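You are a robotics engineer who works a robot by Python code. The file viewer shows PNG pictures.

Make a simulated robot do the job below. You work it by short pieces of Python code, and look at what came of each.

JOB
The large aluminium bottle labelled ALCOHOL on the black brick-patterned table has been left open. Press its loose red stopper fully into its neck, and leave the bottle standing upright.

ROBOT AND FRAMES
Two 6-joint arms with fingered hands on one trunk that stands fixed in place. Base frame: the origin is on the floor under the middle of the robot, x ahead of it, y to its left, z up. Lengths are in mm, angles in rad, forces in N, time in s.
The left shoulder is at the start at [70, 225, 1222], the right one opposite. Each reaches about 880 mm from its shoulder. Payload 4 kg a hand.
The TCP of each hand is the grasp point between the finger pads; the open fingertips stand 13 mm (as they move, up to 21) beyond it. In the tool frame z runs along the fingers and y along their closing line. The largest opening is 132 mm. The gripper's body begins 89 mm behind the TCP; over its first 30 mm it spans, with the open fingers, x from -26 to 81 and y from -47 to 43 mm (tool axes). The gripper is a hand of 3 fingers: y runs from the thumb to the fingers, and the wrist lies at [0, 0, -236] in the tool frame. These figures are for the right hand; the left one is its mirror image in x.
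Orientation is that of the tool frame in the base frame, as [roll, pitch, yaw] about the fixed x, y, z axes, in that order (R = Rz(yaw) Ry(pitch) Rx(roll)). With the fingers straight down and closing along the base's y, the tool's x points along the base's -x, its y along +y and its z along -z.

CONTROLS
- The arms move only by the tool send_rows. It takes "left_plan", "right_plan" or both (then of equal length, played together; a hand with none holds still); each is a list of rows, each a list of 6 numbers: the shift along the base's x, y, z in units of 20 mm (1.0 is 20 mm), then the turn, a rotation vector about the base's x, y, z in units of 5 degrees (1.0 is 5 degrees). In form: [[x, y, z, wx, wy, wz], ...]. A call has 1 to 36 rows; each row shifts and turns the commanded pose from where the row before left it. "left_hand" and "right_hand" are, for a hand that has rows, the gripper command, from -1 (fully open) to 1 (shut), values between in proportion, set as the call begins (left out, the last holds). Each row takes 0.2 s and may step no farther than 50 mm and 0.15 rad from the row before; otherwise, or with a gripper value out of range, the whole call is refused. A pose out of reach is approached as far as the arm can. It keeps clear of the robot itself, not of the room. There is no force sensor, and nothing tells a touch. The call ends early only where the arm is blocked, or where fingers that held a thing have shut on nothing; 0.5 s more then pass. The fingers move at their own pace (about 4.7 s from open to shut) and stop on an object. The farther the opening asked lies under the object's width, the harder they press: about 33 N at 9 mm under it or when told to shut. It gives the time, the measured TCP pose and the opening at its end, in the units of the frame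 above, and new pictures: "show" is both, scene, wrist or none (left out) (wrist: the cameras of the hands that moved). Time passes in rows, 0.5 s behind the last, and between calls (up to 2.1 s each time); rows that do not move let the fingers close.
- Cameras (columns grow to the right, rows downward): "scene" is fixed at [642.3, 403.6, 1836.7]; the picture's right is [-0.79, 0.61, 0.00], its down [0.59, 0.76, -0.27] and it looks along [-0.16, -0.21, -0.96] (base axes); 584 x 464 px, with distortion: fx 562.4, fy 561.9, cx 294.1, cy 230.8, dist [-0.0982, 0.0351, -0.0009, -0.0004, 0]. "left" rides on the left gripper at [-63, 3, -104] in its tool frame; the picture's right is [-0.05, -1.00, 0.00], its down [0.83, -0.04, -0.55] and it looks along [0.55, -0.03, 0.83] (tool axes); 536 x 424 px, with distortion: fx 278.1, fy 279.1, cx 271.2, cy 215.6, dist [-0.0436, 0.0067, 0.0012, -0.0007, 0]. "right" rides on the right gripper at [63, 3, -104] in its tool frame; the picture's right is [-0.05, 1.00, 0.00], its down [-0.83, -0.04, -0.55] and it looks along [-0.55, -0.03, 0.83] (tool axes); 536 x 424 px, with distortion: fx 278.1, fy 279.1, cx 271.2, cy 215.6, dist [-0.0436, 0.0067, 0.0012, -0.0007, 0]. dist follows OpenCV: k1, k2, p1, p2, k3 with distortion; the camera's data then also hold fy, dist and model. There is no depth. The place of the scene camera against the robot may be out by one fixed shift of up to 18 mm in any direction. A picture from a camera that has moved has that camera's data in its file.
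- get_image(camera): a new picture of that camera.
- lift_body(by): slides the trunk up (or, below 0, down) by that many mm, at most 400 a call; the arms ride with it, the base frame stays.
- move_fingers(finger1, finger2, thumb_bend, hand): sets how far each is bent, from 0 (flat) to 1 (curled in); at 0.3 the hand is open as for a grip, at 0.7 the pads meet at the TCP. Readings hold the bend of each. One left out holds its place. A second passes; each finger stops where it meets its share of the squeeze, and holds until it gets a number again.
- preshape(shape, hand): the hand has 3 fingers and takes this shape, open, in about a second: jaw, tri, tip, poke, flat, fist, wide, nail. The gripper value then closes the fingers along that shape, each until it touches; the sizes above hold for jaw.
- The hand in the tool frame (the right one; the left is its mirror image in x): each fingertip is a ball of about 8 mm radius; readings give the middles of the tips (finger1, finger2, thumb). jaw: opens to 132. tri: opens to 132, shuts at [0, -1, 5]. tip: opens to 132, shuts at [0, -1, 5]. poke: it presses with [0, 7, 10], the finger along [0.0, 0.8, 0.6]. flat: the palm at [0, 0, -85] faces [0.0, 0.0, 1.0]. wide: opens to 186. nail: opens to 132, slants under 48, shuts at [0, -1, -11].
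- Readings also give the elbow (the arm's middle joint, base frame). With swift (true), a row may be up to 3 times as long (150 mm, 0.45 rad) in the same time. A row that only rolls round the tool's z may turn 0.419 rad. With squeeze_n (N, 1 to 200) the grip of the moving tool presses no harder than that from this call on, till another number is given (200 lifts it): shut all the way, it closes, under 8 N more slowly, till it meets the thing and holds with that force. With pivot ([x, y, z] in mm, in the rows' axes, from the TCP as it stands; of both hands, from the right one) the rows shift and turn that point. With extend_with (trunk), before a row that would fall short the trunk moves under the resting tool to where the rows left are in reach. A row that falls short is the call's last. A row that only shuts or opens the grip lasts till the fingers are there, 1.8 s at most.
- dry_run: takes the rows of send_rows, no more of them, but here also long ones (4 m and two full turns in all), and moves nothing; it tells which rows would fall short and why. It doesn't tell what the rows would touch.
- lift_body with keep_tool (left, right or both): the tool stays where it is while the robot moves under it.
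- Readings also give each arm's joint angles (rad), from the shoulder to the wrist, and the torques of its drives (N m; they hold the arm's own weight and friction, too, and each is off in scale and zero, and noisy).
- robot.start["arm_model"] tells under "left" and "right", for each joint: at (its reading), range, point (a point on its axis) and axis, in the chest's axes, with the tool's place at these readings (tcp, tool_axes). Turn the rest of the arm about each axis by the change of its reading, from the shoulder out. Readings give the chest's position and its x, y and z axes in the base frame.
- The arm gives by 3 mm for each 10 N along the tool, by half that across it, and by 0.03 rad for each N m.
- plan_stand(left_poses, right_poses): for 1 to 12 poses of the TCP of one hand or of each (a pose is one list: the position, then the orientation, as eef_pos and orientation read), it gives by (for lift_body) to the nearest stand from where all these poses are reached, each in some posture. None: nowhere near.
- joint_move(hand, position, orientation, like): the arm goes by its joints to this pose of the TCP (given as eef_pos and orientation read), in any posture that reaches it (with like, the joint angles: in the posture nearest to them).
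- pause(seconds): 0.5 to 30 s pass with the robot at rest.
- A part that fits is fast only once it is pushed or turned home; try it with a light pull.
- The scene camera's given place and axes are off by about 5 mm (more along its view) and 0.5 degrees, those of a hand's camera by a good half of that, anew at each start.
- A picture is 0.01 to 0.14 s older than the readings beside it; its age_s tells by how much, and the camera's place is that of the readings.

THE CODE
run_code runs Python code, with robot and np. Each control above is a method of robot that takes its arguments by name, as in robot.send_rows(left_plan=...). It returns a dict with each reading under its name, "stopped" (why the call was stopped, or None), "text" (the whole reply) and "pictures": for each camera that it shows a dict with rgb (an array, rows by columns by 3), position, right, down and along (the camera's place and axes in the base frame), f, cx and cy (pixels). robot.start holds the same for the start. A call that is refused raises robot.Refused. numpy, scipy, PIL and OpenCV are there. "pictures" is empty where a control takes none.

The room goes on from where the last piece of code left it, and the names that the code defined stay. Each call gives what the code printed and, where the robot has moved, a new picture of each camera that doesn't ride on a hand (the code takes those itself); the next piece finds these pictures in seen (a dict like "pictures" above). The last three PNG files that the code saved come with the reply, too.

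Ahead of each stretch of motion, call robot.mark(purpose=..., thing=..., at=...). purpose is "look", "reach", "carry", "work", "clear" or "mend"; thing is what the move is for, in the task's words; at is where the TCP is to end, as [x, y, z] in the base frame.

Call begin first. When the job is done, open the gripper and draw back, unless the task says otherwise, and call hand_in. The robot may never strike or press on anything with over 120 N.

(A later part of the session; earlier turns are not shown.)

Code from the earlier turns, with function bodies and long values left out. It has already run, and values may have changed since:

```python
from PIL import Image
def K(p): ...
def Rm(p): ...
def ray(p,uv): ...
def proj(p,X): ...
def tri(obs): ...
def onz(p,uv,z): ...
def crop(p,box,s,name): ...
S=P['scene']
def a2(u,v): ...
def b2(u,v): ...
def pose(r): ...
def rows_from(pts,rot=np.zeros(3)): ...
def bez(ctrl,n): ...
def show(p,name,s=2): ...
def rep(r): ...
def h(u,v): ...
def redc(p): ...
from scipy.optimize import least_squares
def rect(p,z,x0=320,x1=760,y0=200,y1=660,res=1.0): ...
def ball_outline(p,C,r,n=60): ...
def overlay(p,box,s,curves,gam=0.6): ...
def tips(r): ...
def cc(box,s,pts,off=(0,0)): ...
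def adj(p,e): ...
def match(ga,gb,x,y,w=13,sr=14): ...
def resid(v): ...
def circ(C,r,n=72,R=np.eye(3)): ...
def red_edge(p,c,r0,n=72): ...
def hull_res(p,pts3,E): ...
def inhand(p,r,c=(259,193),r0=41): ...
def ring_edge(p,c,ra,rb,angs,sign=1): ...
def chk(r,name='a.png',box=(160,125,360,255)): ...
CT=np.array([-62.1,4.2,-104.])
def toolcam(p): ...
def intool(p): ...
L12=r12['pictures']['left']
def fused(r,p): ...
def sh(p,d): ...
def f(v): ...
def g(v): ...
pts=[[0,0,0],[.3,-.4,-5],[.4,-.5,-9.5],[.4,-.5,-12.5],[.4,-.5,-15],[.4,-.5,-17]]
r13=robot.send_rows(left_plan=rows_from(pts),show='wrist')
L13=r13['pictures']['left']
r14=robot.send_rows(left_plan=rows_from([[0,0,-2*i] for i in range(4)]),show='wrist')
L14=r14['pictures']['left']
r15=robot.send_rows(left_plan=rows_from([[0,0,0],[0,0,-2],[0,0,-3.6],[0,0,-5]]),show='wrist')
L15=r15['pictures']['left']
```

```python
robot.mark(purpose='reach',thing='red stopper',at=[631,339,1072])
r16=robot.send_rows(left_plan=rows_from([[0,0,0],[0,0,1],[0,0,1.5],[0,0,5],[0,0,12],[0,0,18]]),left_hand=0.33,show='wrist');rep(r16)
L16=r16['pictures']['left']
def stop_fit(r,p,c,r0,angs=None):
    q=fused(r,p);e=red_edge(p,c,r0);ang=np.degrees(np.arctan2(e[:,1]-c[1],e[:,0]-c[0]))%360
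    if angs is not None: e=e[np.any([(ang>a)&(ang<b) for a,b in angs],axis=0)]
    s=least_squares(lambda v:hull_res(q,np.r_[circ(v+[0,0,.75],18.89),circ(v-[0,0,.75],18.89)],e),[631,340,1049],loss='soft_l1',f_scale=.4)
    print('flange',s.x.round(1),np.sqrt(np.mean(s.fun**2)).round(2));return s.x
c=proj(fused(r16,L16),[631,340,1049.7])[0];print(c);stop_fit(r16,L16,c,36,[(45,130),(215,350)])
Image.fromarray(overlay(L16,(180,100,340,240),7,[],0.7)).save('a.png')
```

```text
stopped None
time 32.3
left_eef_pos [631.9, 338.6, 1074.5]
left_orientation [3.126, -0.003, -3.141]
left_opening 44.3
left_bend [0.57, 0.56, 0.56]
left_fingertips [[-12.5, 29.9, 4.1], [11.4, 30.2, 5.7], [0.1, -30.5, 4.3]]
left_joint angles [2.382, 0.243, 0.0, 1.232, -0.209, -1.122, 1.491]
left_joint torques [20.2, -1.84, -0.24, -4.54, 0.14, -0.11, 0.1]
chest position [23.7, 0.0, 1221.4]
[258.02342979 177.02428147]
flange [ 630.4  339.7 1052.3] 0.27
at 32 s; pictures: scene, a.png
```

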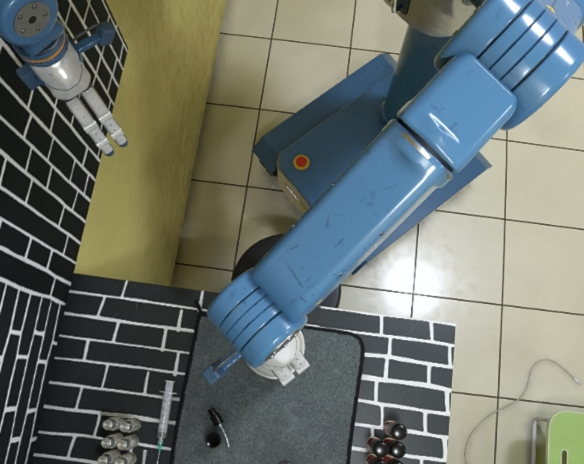

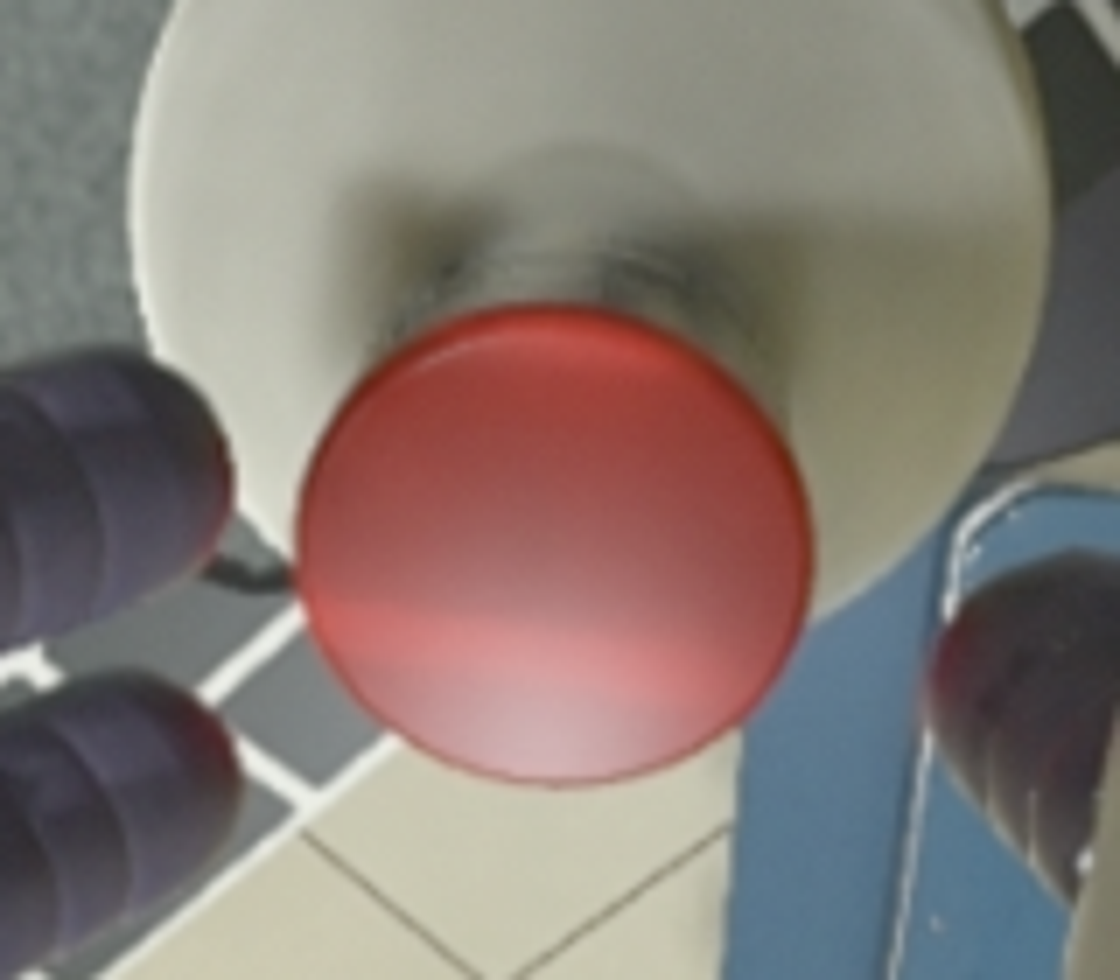

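```python
robot.mark(purpose='work',thing='red stopper',at=[631,339,1058])
zs=[0,-.4,-.8,-1.2,-1.6,-2,-2.5,-3,-4,-6,-9,-12,-15,-17.5,-19.5]
r17=robot.send_rows(left_plan=rows_from([[0,0,z] for z in zs]),left_hand=1.0,squeeze_n=200,show='wrist');rep(r17)
L17=r17['pictures']['left'];print(L17['position']-pose(r17)[1]@CT)
Image.fromarray(overlay(L17,(180,100,340,240),7,[],0.7)).save('a.png')
```

```text
stopped None
time 37.0
left_eef_pos [631.0, 338.2, 1064.2]
left_orientation [3.123, 0.007, -3.141]
left_opening 0.1
left_bend [0.75, 0.76, 0.77]
left_fingertips [[-11.6, -3.2, 0.6], [11.7, -3.4, 1.1], [-0.3, 2.2, -1.0]]
left_joint angles [2.365, 0.246, 0.0, 1.244, -0.213, -1.087, 1.492]
left_joint torques [8.39, -0.39, -0.41, -0.14, 0.65, -0.18, 0.15]
chest position [20.5, -1.2, 1222.4]
[ 630.73128984  338.4978797  1062.80774356]
at 37 s; pictures: scene, a.png
```

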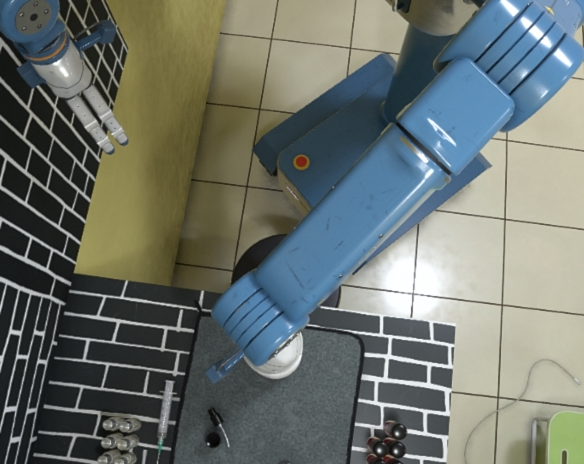

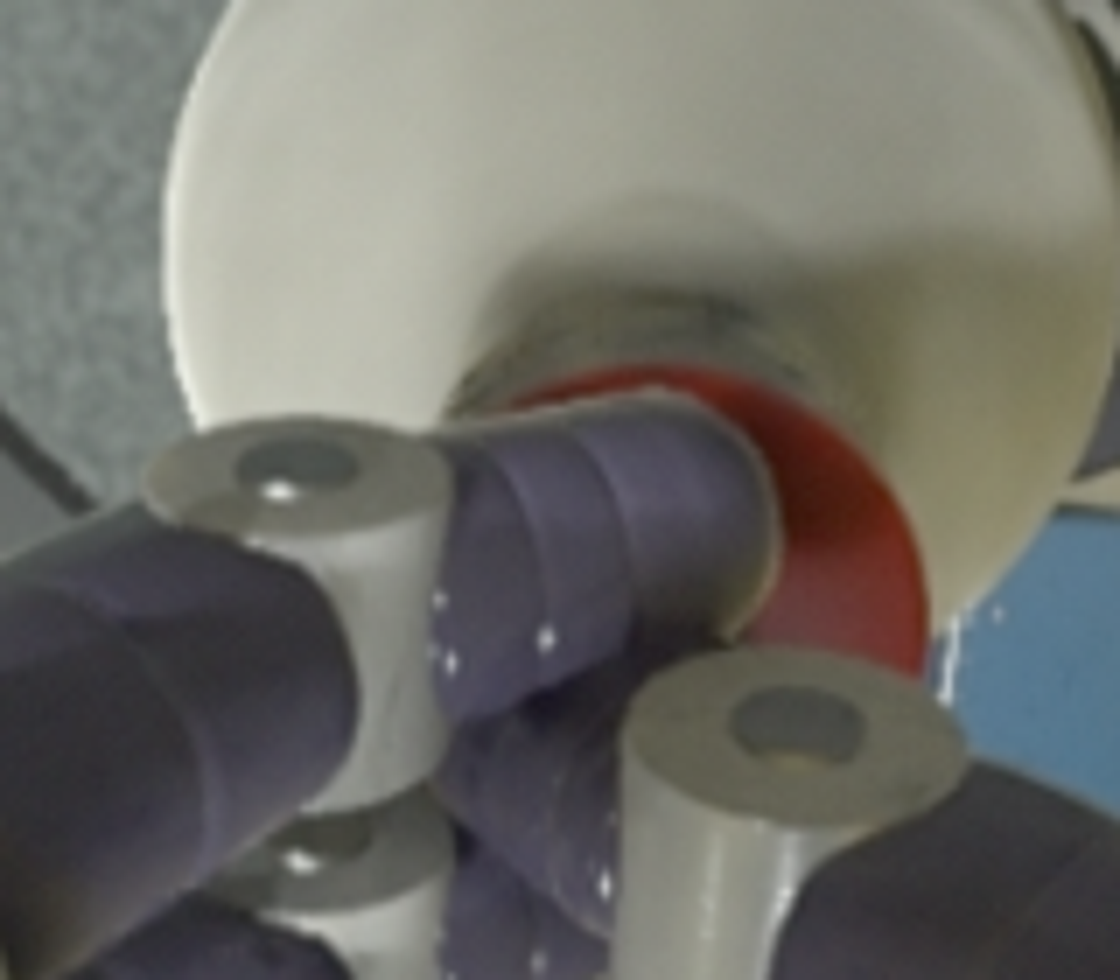

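```python
q16=fused(r16,L16);q17=fused(r17,L17)
e=np.array(cc((180,100),7,[(510,403),(560,380),(610,366),(660,362),(720,368),(780,390),(840,432),(890,495),(920,565),(930,620),(925,670)]))
for z in (1049,1051,1053):
    s=least_squares(lambda v:hull_res(q17,np.r_[circ([*v,z+.75],18.89),circ([*v,z-.75],18.89)],e),[631,340]);print(z,s.x.round(1),np.sqrt(np.mean(s.fun**2)).round(2))
Image.fromarray(np.hstack([overlay(p,(150,20,380,220),3,[],0.7) for p in (L16,L17)])).save('a.png')
S17=robot.get_image(camera='scene')['pictures']['scene']
Image.fromarray(np.hstack([overlay(p,(230,320,320,390),7,[],0.9) for p in (S,S17)])).save('b.png')
show(L17,'c.png')
```

```text
1049 [629.1 332.6] 0.35
1051 [629.9 332.8] 0.38
1053 [630.6 333. ] 0.47
at 37 s; pictures: a.png, b.png, c.png
```

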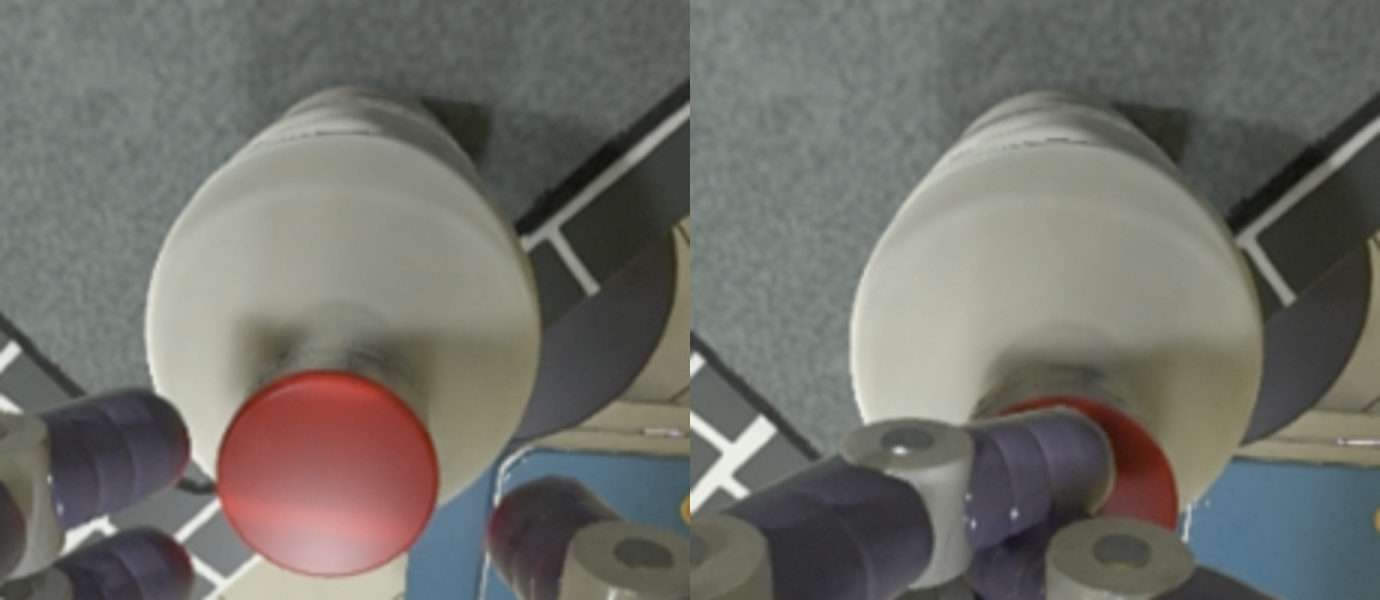

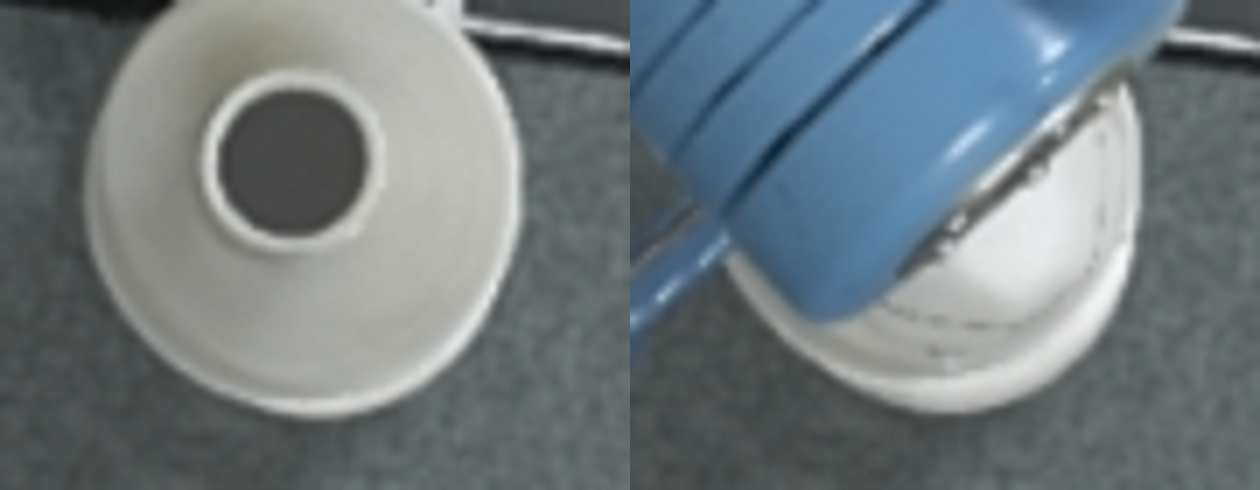

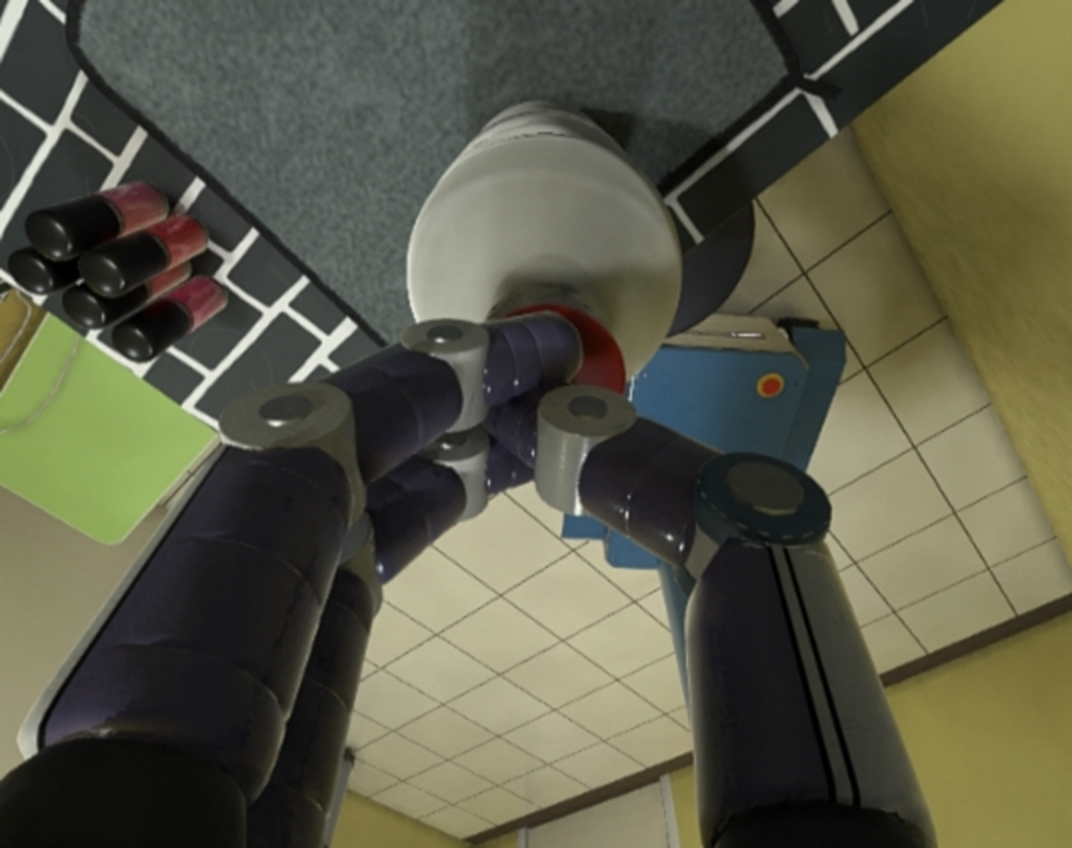

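```python
robot.mark(purpose='work',thing='red stopper',at=[631.5,345,1061])
r18=robot.send_rows(left_plan=rows_from([[0,0,0],[.2,2,-.4],[.4,4.2,-1],[.6,6,-2],[.7,7,-3.5]]),show='wrist');rep(r18)
L18=r18['pictures']['left'];print(L18['position']-pose(r18)[1]@CT)
q=fused(r18,L18)
Image.fromarray(overlay(L18,(180,100,340,240),7,[proj(q,circ([630.7,339.7,1050],18.89))],0.7)).save('a.png')
```

```text
stopped None
time 38.0
left_eef_pos [631.2, 343.9, 1062.4]
left_orientation [3.123, 0.009, -3.141]
left_opening 0.1
left_bend [0.76, 0.76, 0.77]
left_fingertips [[-11.6, -3.2, 0.6], [11.7, -4.6, -0.4], [-0.3, 2.2, -1.0]]
left_joint angles [2.354, 0.258, 0.0, 1.227, -0.216, -1.094, 1.482]
left_joint torques [4.93, 0.64, -0.32, 0.35, -0.09, -0.01, 0.17]
chest position [20.0, -2.4, 1222.3]
[ 631.44039692  344.29800363 1061.7852125 ]
at 38 s; pictures: scene, a.png
```

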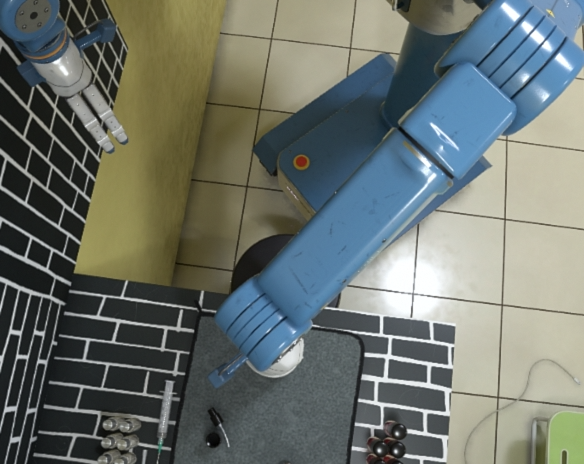

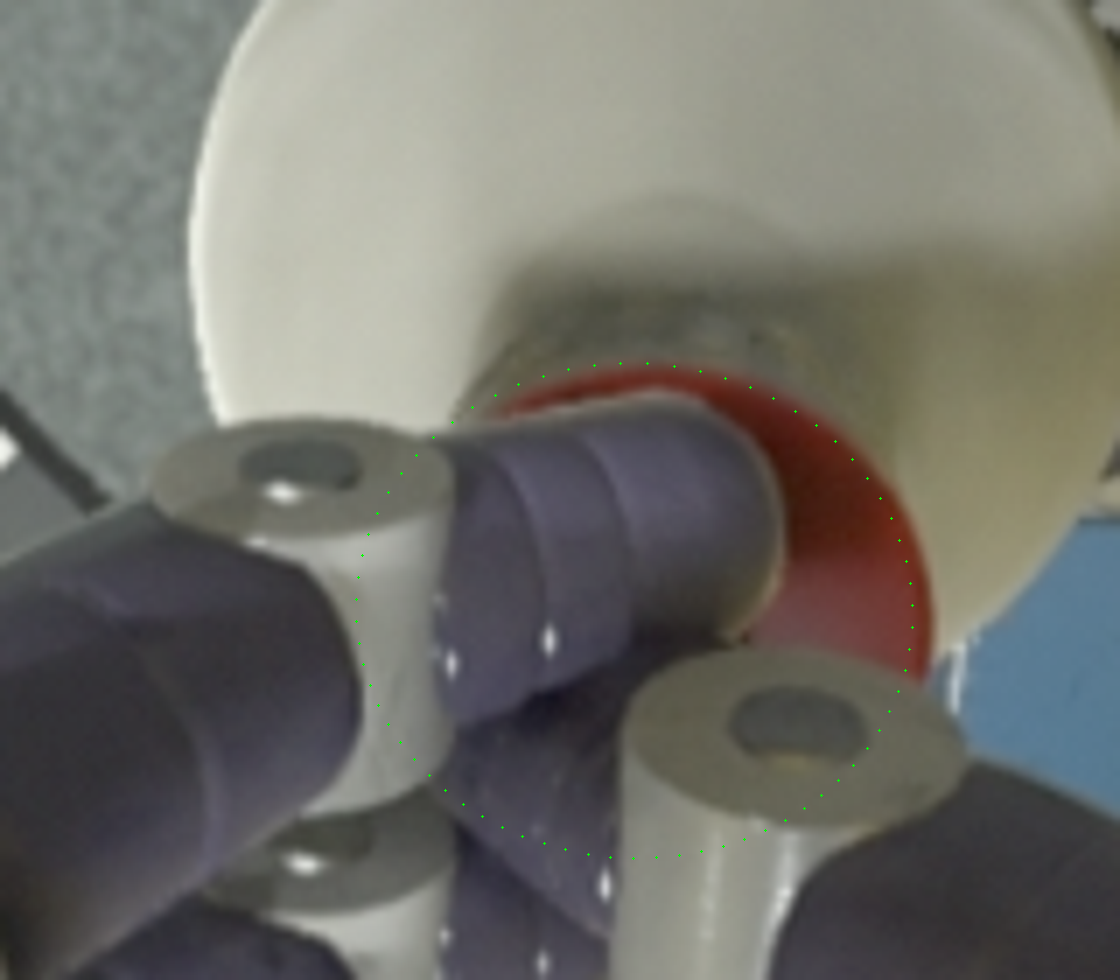

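```python
robot.mark(purpose='work',thing='red stopper',at=[631.5,346,1058])
r19=robot.send_rows(left_plan=rows_from([[0,0,0],[0,1,-2],[0,1.6,-4.5],[0,2.1,-7],[0,2.5,-9]]),show='wrist');rep(r19)
L19=r19['pictures']['left'];print(L19['position']-pose(r19)[1]@CT)
q=fused(r19,L19)
Image.fromarray(overlay(L19,(180,100,340,240),7,[proj(q,circ([630.7,339.7,1050],18.89))],0.7)).save('a.png')
```

```text
stopped None
time 39.3
left_eef_pos [630.9, 346.6, 1061.5]
left_orientation [3.124, 0.014, 3.14]
left_opening 0.1
left_bend [0.76, 0.76, 0.78]
left_fingertips [[-12.4, -4.9, 0.4], [11.5, -5.0, 0.2], [-0.5, 2.5, -2.1]]
left_joint angles [2.351, 0.264, 0.0, 1.225, -0.22, -1.086, 1.48]
left_joint torques [-4.96, 1.32, -0.33, 2.83, -0.14, -0.08, 0.19]
chest position [17.6, -3.0, 1222.0]
[ 631.05914982  345.22676848 1061.78303422]
at 39 s; pictures: scene, a.png
```

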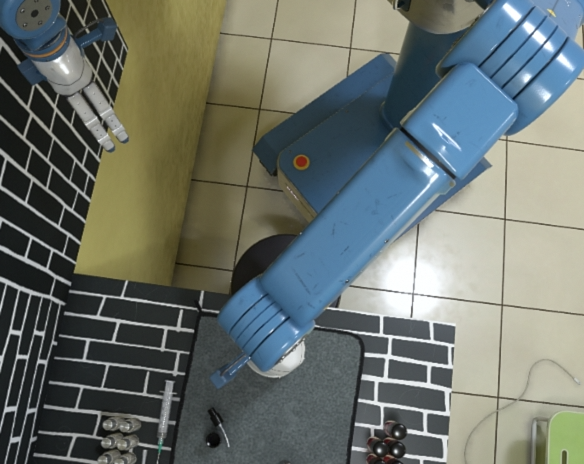

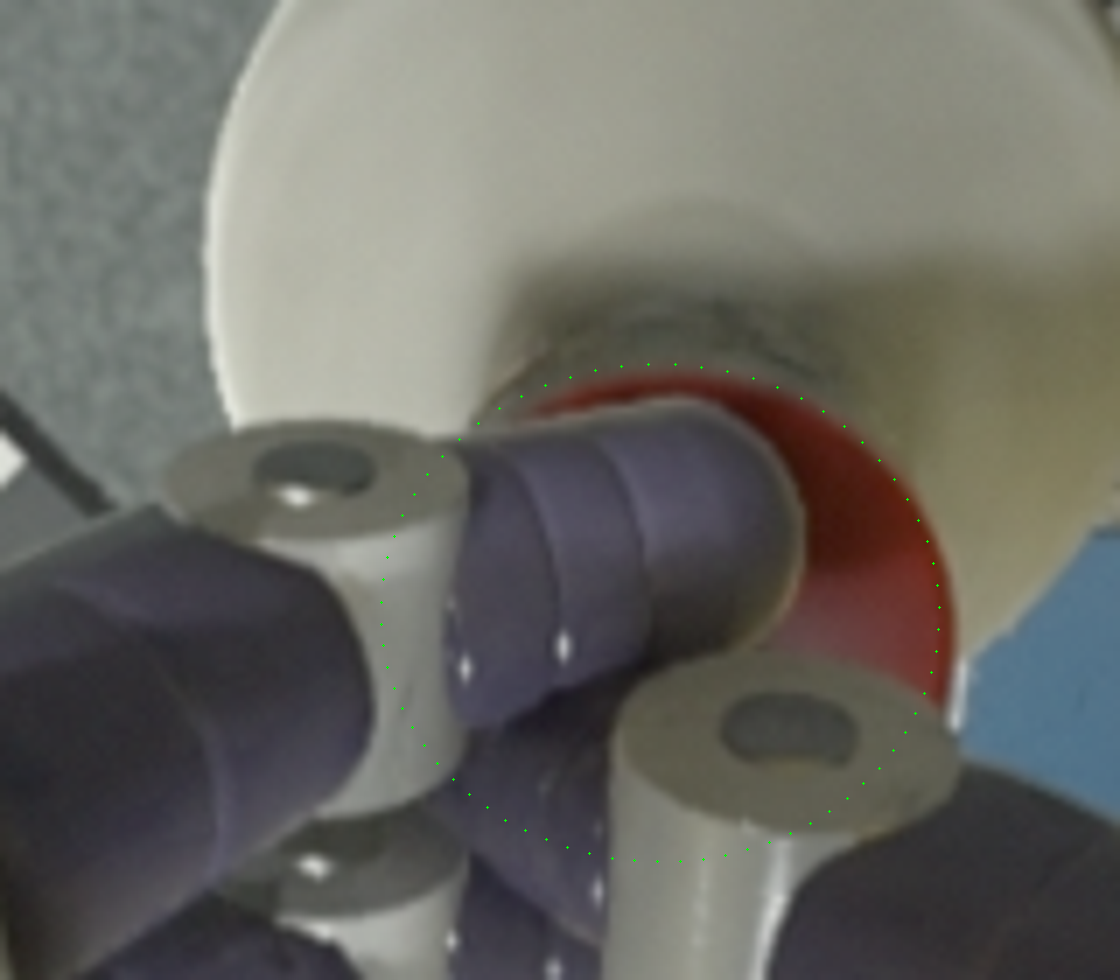

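```python
robot.mark(purpose='work',thing='red stopper',at=[631,339,1073])
r20=robot.send_rows(left_plan=rows_from([[0,0,0],[0,-.5,5],[0,-1.2,11],[0,-2,17],[0,-2.6,22],[0,-3,26],[-.3,-6,30],[-.7,-9.5,32]]));rep(r20)
r21=robot.send_rows(left_plan=[[0]*6],left_hand=0.33,show='wrist');rep(r21)
L21=r21['pictures']['left']
c=proj(fused(r21,L21),[631,340,1049.7])[0];stop_fit(r21,L21,c,36,[(60,120),(235,340)])
Image.fromarray(np.hstack([overlay(p,(195,100,335,240),5,[],0.7) for p in (L16,L21)])).save('a.png')
```

```text
stopped None
time 41.2
left_eef_pos [630.1, 339.1, 1075.2]
left_orientation [3.125, -0.001, 3.14]
left_opening 0.1
left_bend [0.75, 0.75, 0.81]
left_fingertips [[-12.3, -4.3, 1.7], [12.4, -3.8, 2.5], [0.2, 3.4, -0.4]]
left_joint angles [2.386, 0.243, 0.0, 1.239, -0.211, -1.119, 1.492]
left_joint torques [20.2, -1.07, -0.35, -4.61, 0.08, -0.11, 0.11]
chest position [23.4, -0.5, 1220.9]
stopped None
time 42.6
left_eef_pos [630.0, 339.2, 1074.9]
left_orientation [3.127, -0.001, 3.14]
left_opening 47.2
left_bend [0.56, 0.55, 0.55]
left_fingertips [[-12.2, 31.9, 5.3], [11.4, 32.3, 5.4], [0.1, -32.5, 3.7]]
left_joint angles [2.384, 0.244, 0.0, 1.239, -0.211, -1.119, 1.492]
left_joint torques [20.78, -1.65, -0.53, -4.52, 0.01, -0.05, 0.17]
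chest position [23.3, -0.6, 1220.9]
flange [ 630.6  337.5 1052.3] 0.24
at 43 s; pictures: scene, a.png
```

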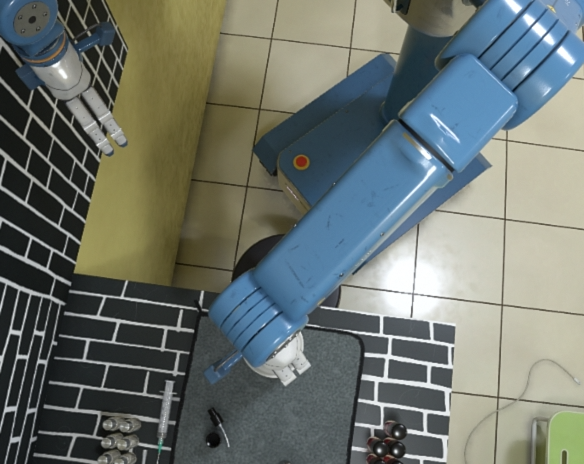

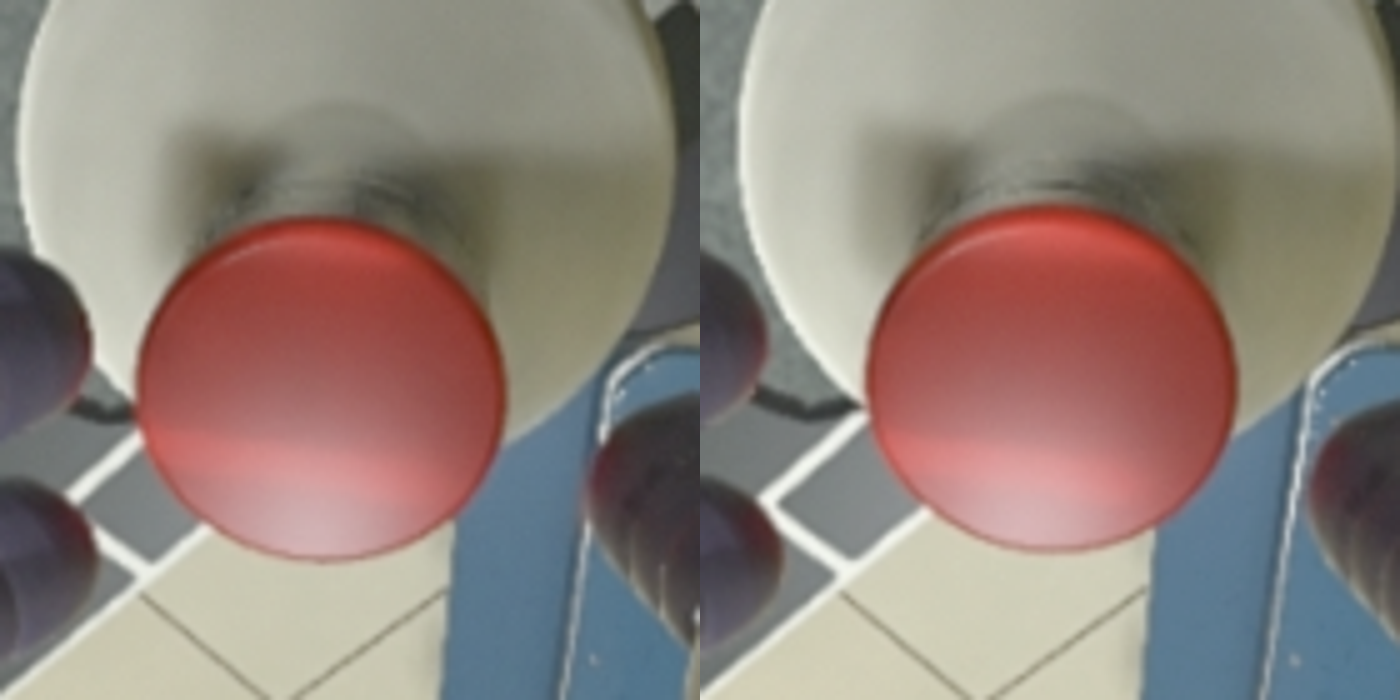

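```python
robot.mark(purpose='work',thing='red stopper',at=[630.8,337,1058.5])
r22=robot.send_rows(left_plan=rows_from(bez([[0,0,0],[.6,-2.2,-6],[.6,-2.2,-16.5]],4)));
r23=robot.send_rows(left_plan=[[0]*6]*2,left_hand=0.58,squeeze_n=5,show='wrist');rep(r23)
L23=r23['pictures']['left'];intool(L23)
r24=robot.send_rows(left_plan=rows_from([[0,0,0],[0,0,1.5],[0,0,3],[0,0,4.5]]),show='wrist');rep(r24)
L24=r24['pictures']['left'];intool(L24)
Image.fromarray(np.hstack([overlay(p,(195,100,335,240),5,[],0.7) for p in (L23,L24)])).save('a.png')
Image.fromarray(np.hstack([overlay(p,(150,20,380,240),3,[],0.7) for p in (L23,L24)])).save('b.png')
```

```text
stopped None
time 45.1
left_eef_pos [630.8, 335.9, 1057.4]
left_orientation [3.127, -0.001, 3.14]
left_opening 33.4
left_bend [0.61, 0.6, 0.6]
left_fingertips [[-11.9, 22.8, 5.7], [12.4, 25.3, 5.4], [-0.1, -24.2, 3.7]]
left_joint angles [2.356, 0.241, 0.0, 1.248, -0.208, -1.082, 1.494]
left_joint torques [21.25, -1.68, -0.36, -4.43, 0.0, -0.05, 0.16]
chest position [23.4, -0.5, 1220.9]
stopper [-2.5  0.8 -6.6] rel [-2.5  0.8 -6.6] tilt deg [-0.5  3.1] rms 0.55
stopped None
time 46.1
left_eef_pos [632.6, 336.9, 1058.8]
left_orientation [3.127, -0.003, 3.14]
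left_opening 32.5
left_bend [0.61, 0.6, 0.6]
left_fingertips [[-11.9, 22.8, 5.7], [12.4, 25.3, 5.4], [-0.1, -24.2, 3.7]]
left_joint angles [2.363, 0.241, 0.0, 1.25, -0.208, -1.087, 1.494]
left_joint torques [24.52, -2.16, -0.21, -5.21, -0.02, -0.01, 0.18]
chest position [25.4, 1.2, 1222.1]
stopper [-2.4  0.8 -8.8] rel [-2.4  0.8 -8.8] tilt deg [0.  2.9] rms 0.77
at 46 s; pictures: scene, a.png, b.png
```

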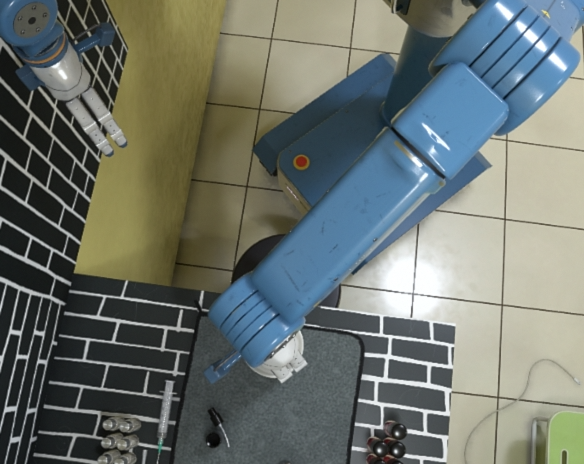

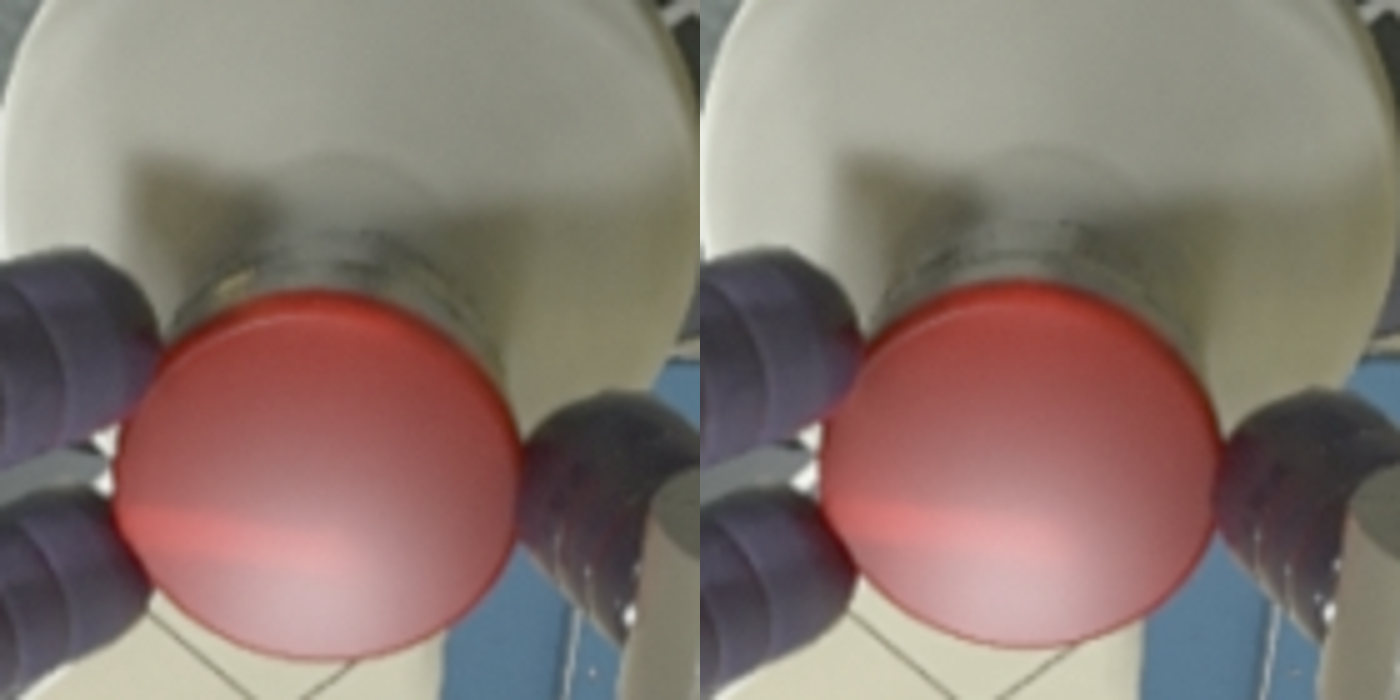

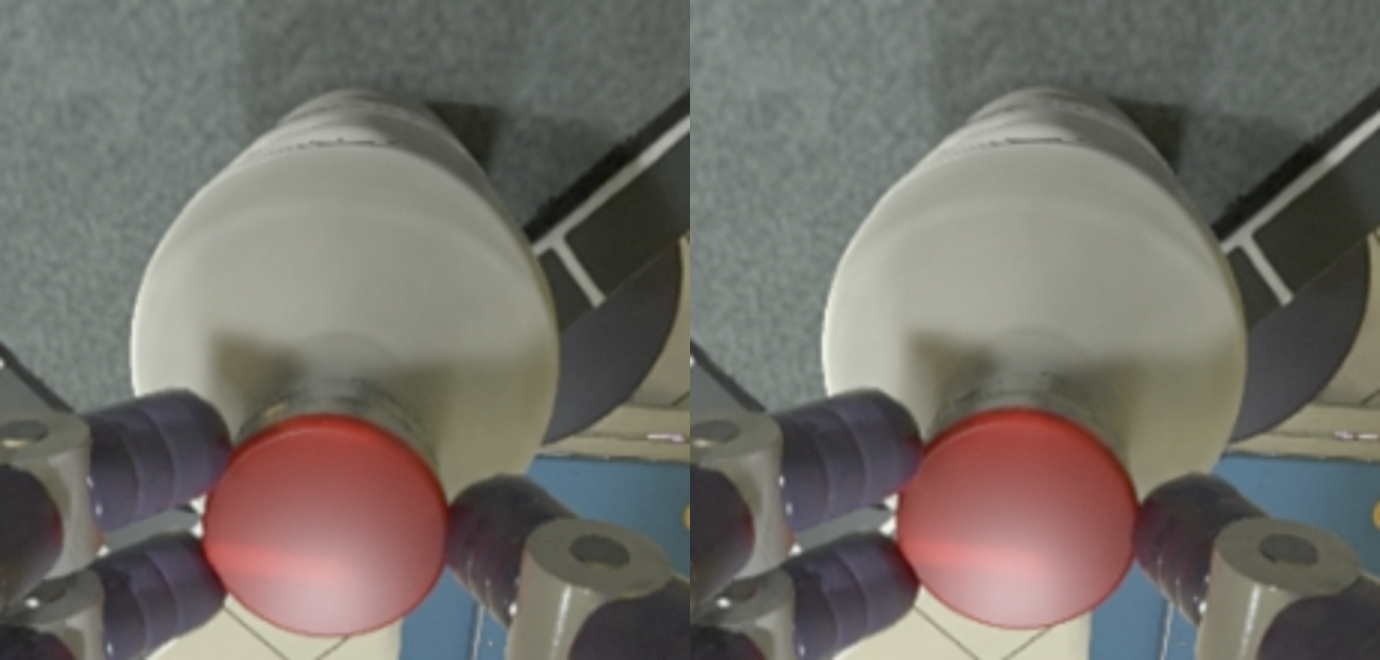

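```python
p=np.array([631,337,1061.]);tg=np.array([625,462,1115.])
pts=np.r_[[p,p,p],bez([p,p+[0,0,45],p+[0,40,54],tg],12)]
rows=rows_from(pts);print(robot.dry_run(left_plan=rows)['text'])
robot.mark(purpose='clear',thing='red stopper',at=tg.tolist())
r25=robot.send_rows(left_plan=rows,left_hand=-1,squeeze_n=200,show='both');rep(r25)
L25=r25['pictures']['left'];show(L25,'a.png')
c=proj(fused(r25,L25),[630.6,337.5,1050])[0].astype(int);print(c)
Image.fromarray(overlay(L25,(c[0]-55,c[1]-55,c[0]+45,c[1]+45),10,[],0.8)).save('b.png')
S25=r25['pictures']['scene']
Image.fromarray(np.vstack([overlay(p,(60,280,470,464),3,[],0.9) for p in (S,S25)])).save('c.png')
```

```text
every row is in reach
left fingertips at the last pose, as now bent (base frame): [[638.0, 485.0, 1111.0], [614.0, 487.0, 1111.0], [626.0, 438.0, 1111.0]]
stopped None
time 50.9
left_eef_pos [624.6, 461.5, 1114.3]
left_orientation [3.127, -0.002, 3.139]
left_opening 132.0
left_bend [0.3, 0.3, 0.3]
left_fingertips [[-11.7, 73.3, 5.0], [11.6, 73.7, 5.1], [-0.5, -75.2, 3.3]]
left_joint angles [2.353, 0.457, 0.0, 0.963, -0.335, -1.326, 1.309]
left_joint torques [20.81, -4.23, -0.36, -4.26, -0.1, 0.04, 0.22]
chest position [23.3, -0.4, 1221.4]
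[458 150]
at 51 s; pictures: scene, a.png, b.png, c.png
```

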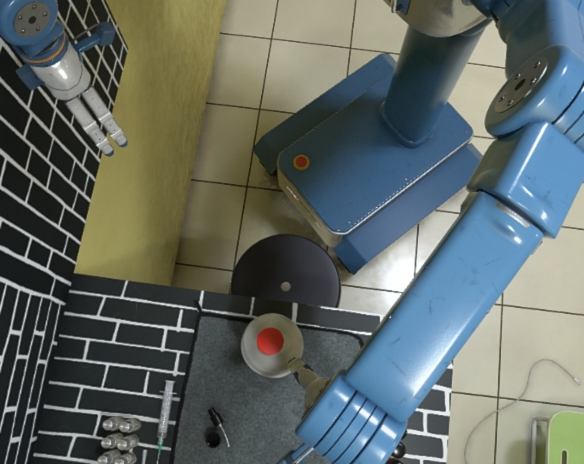

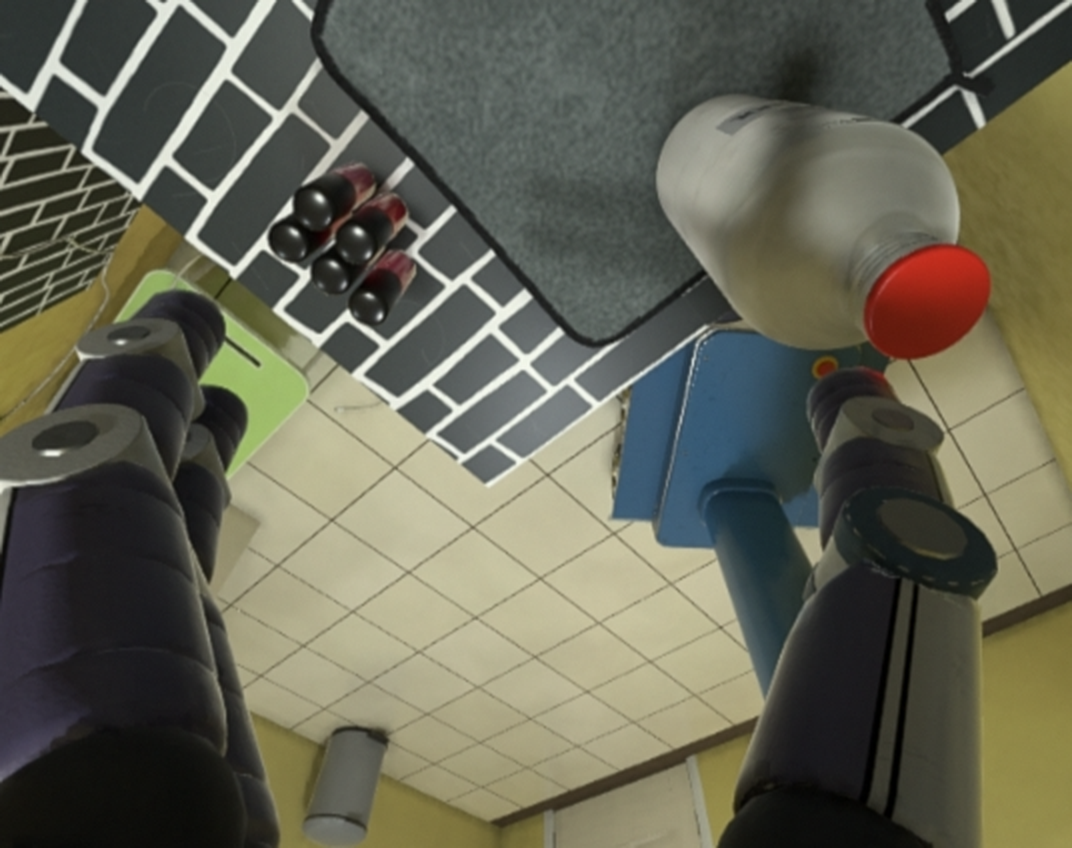

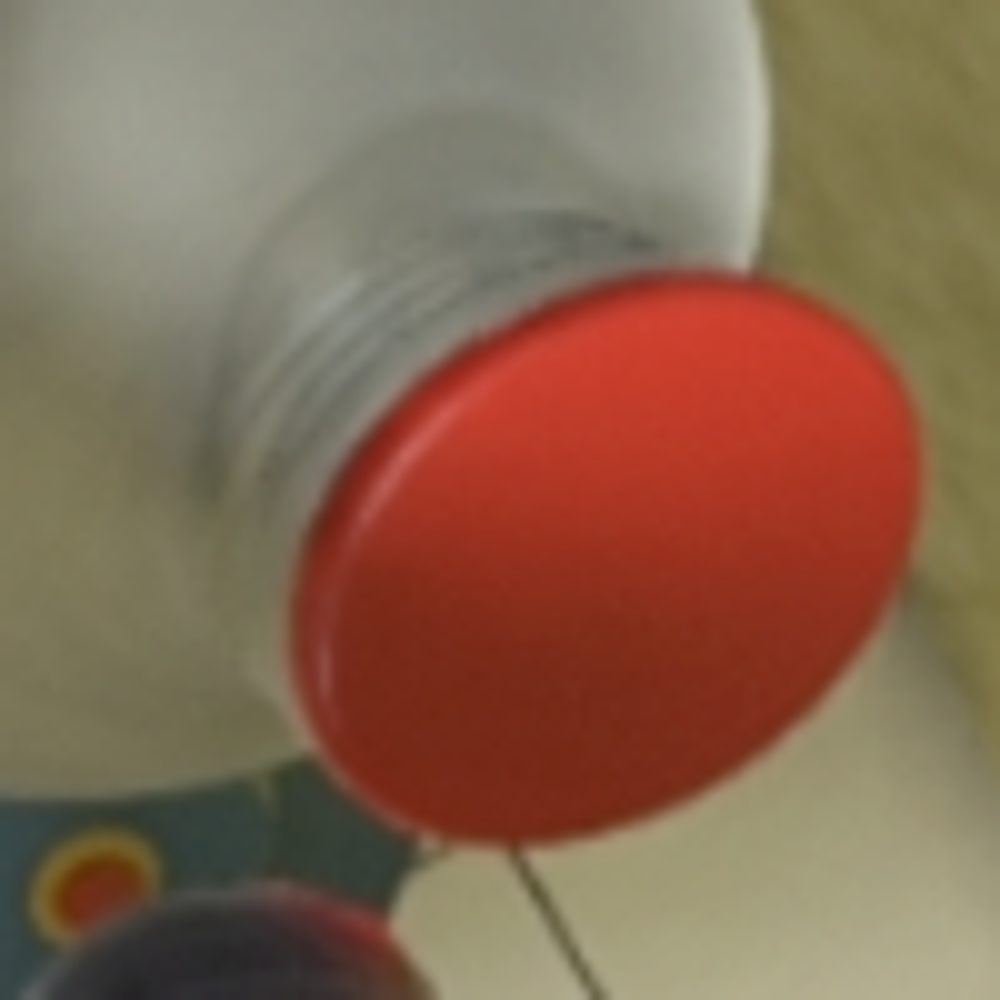

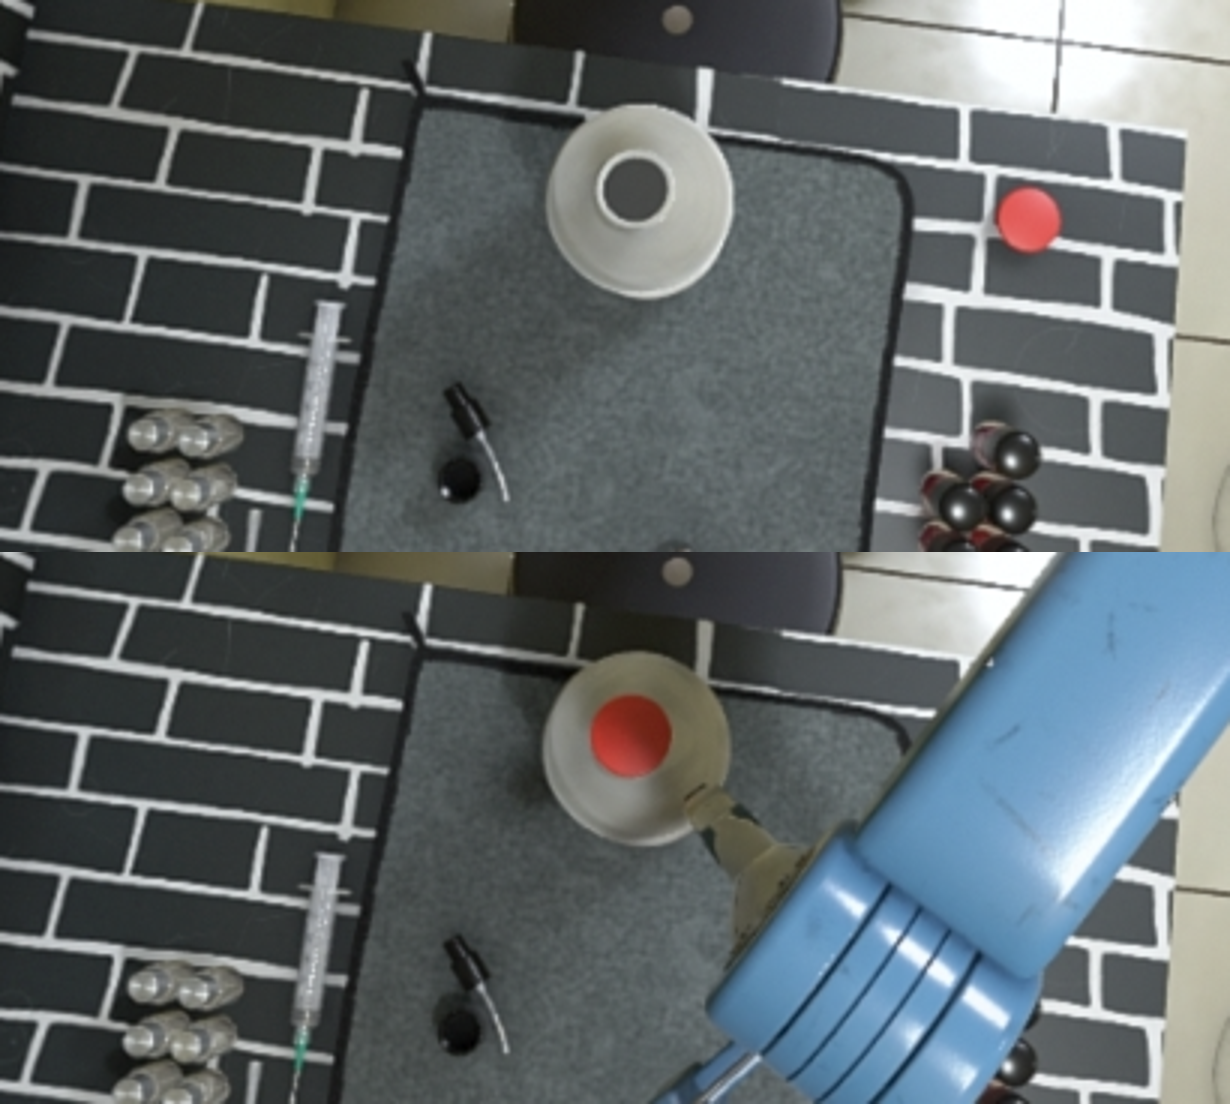

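Request:
hand_in()

```text
Handed in.
```

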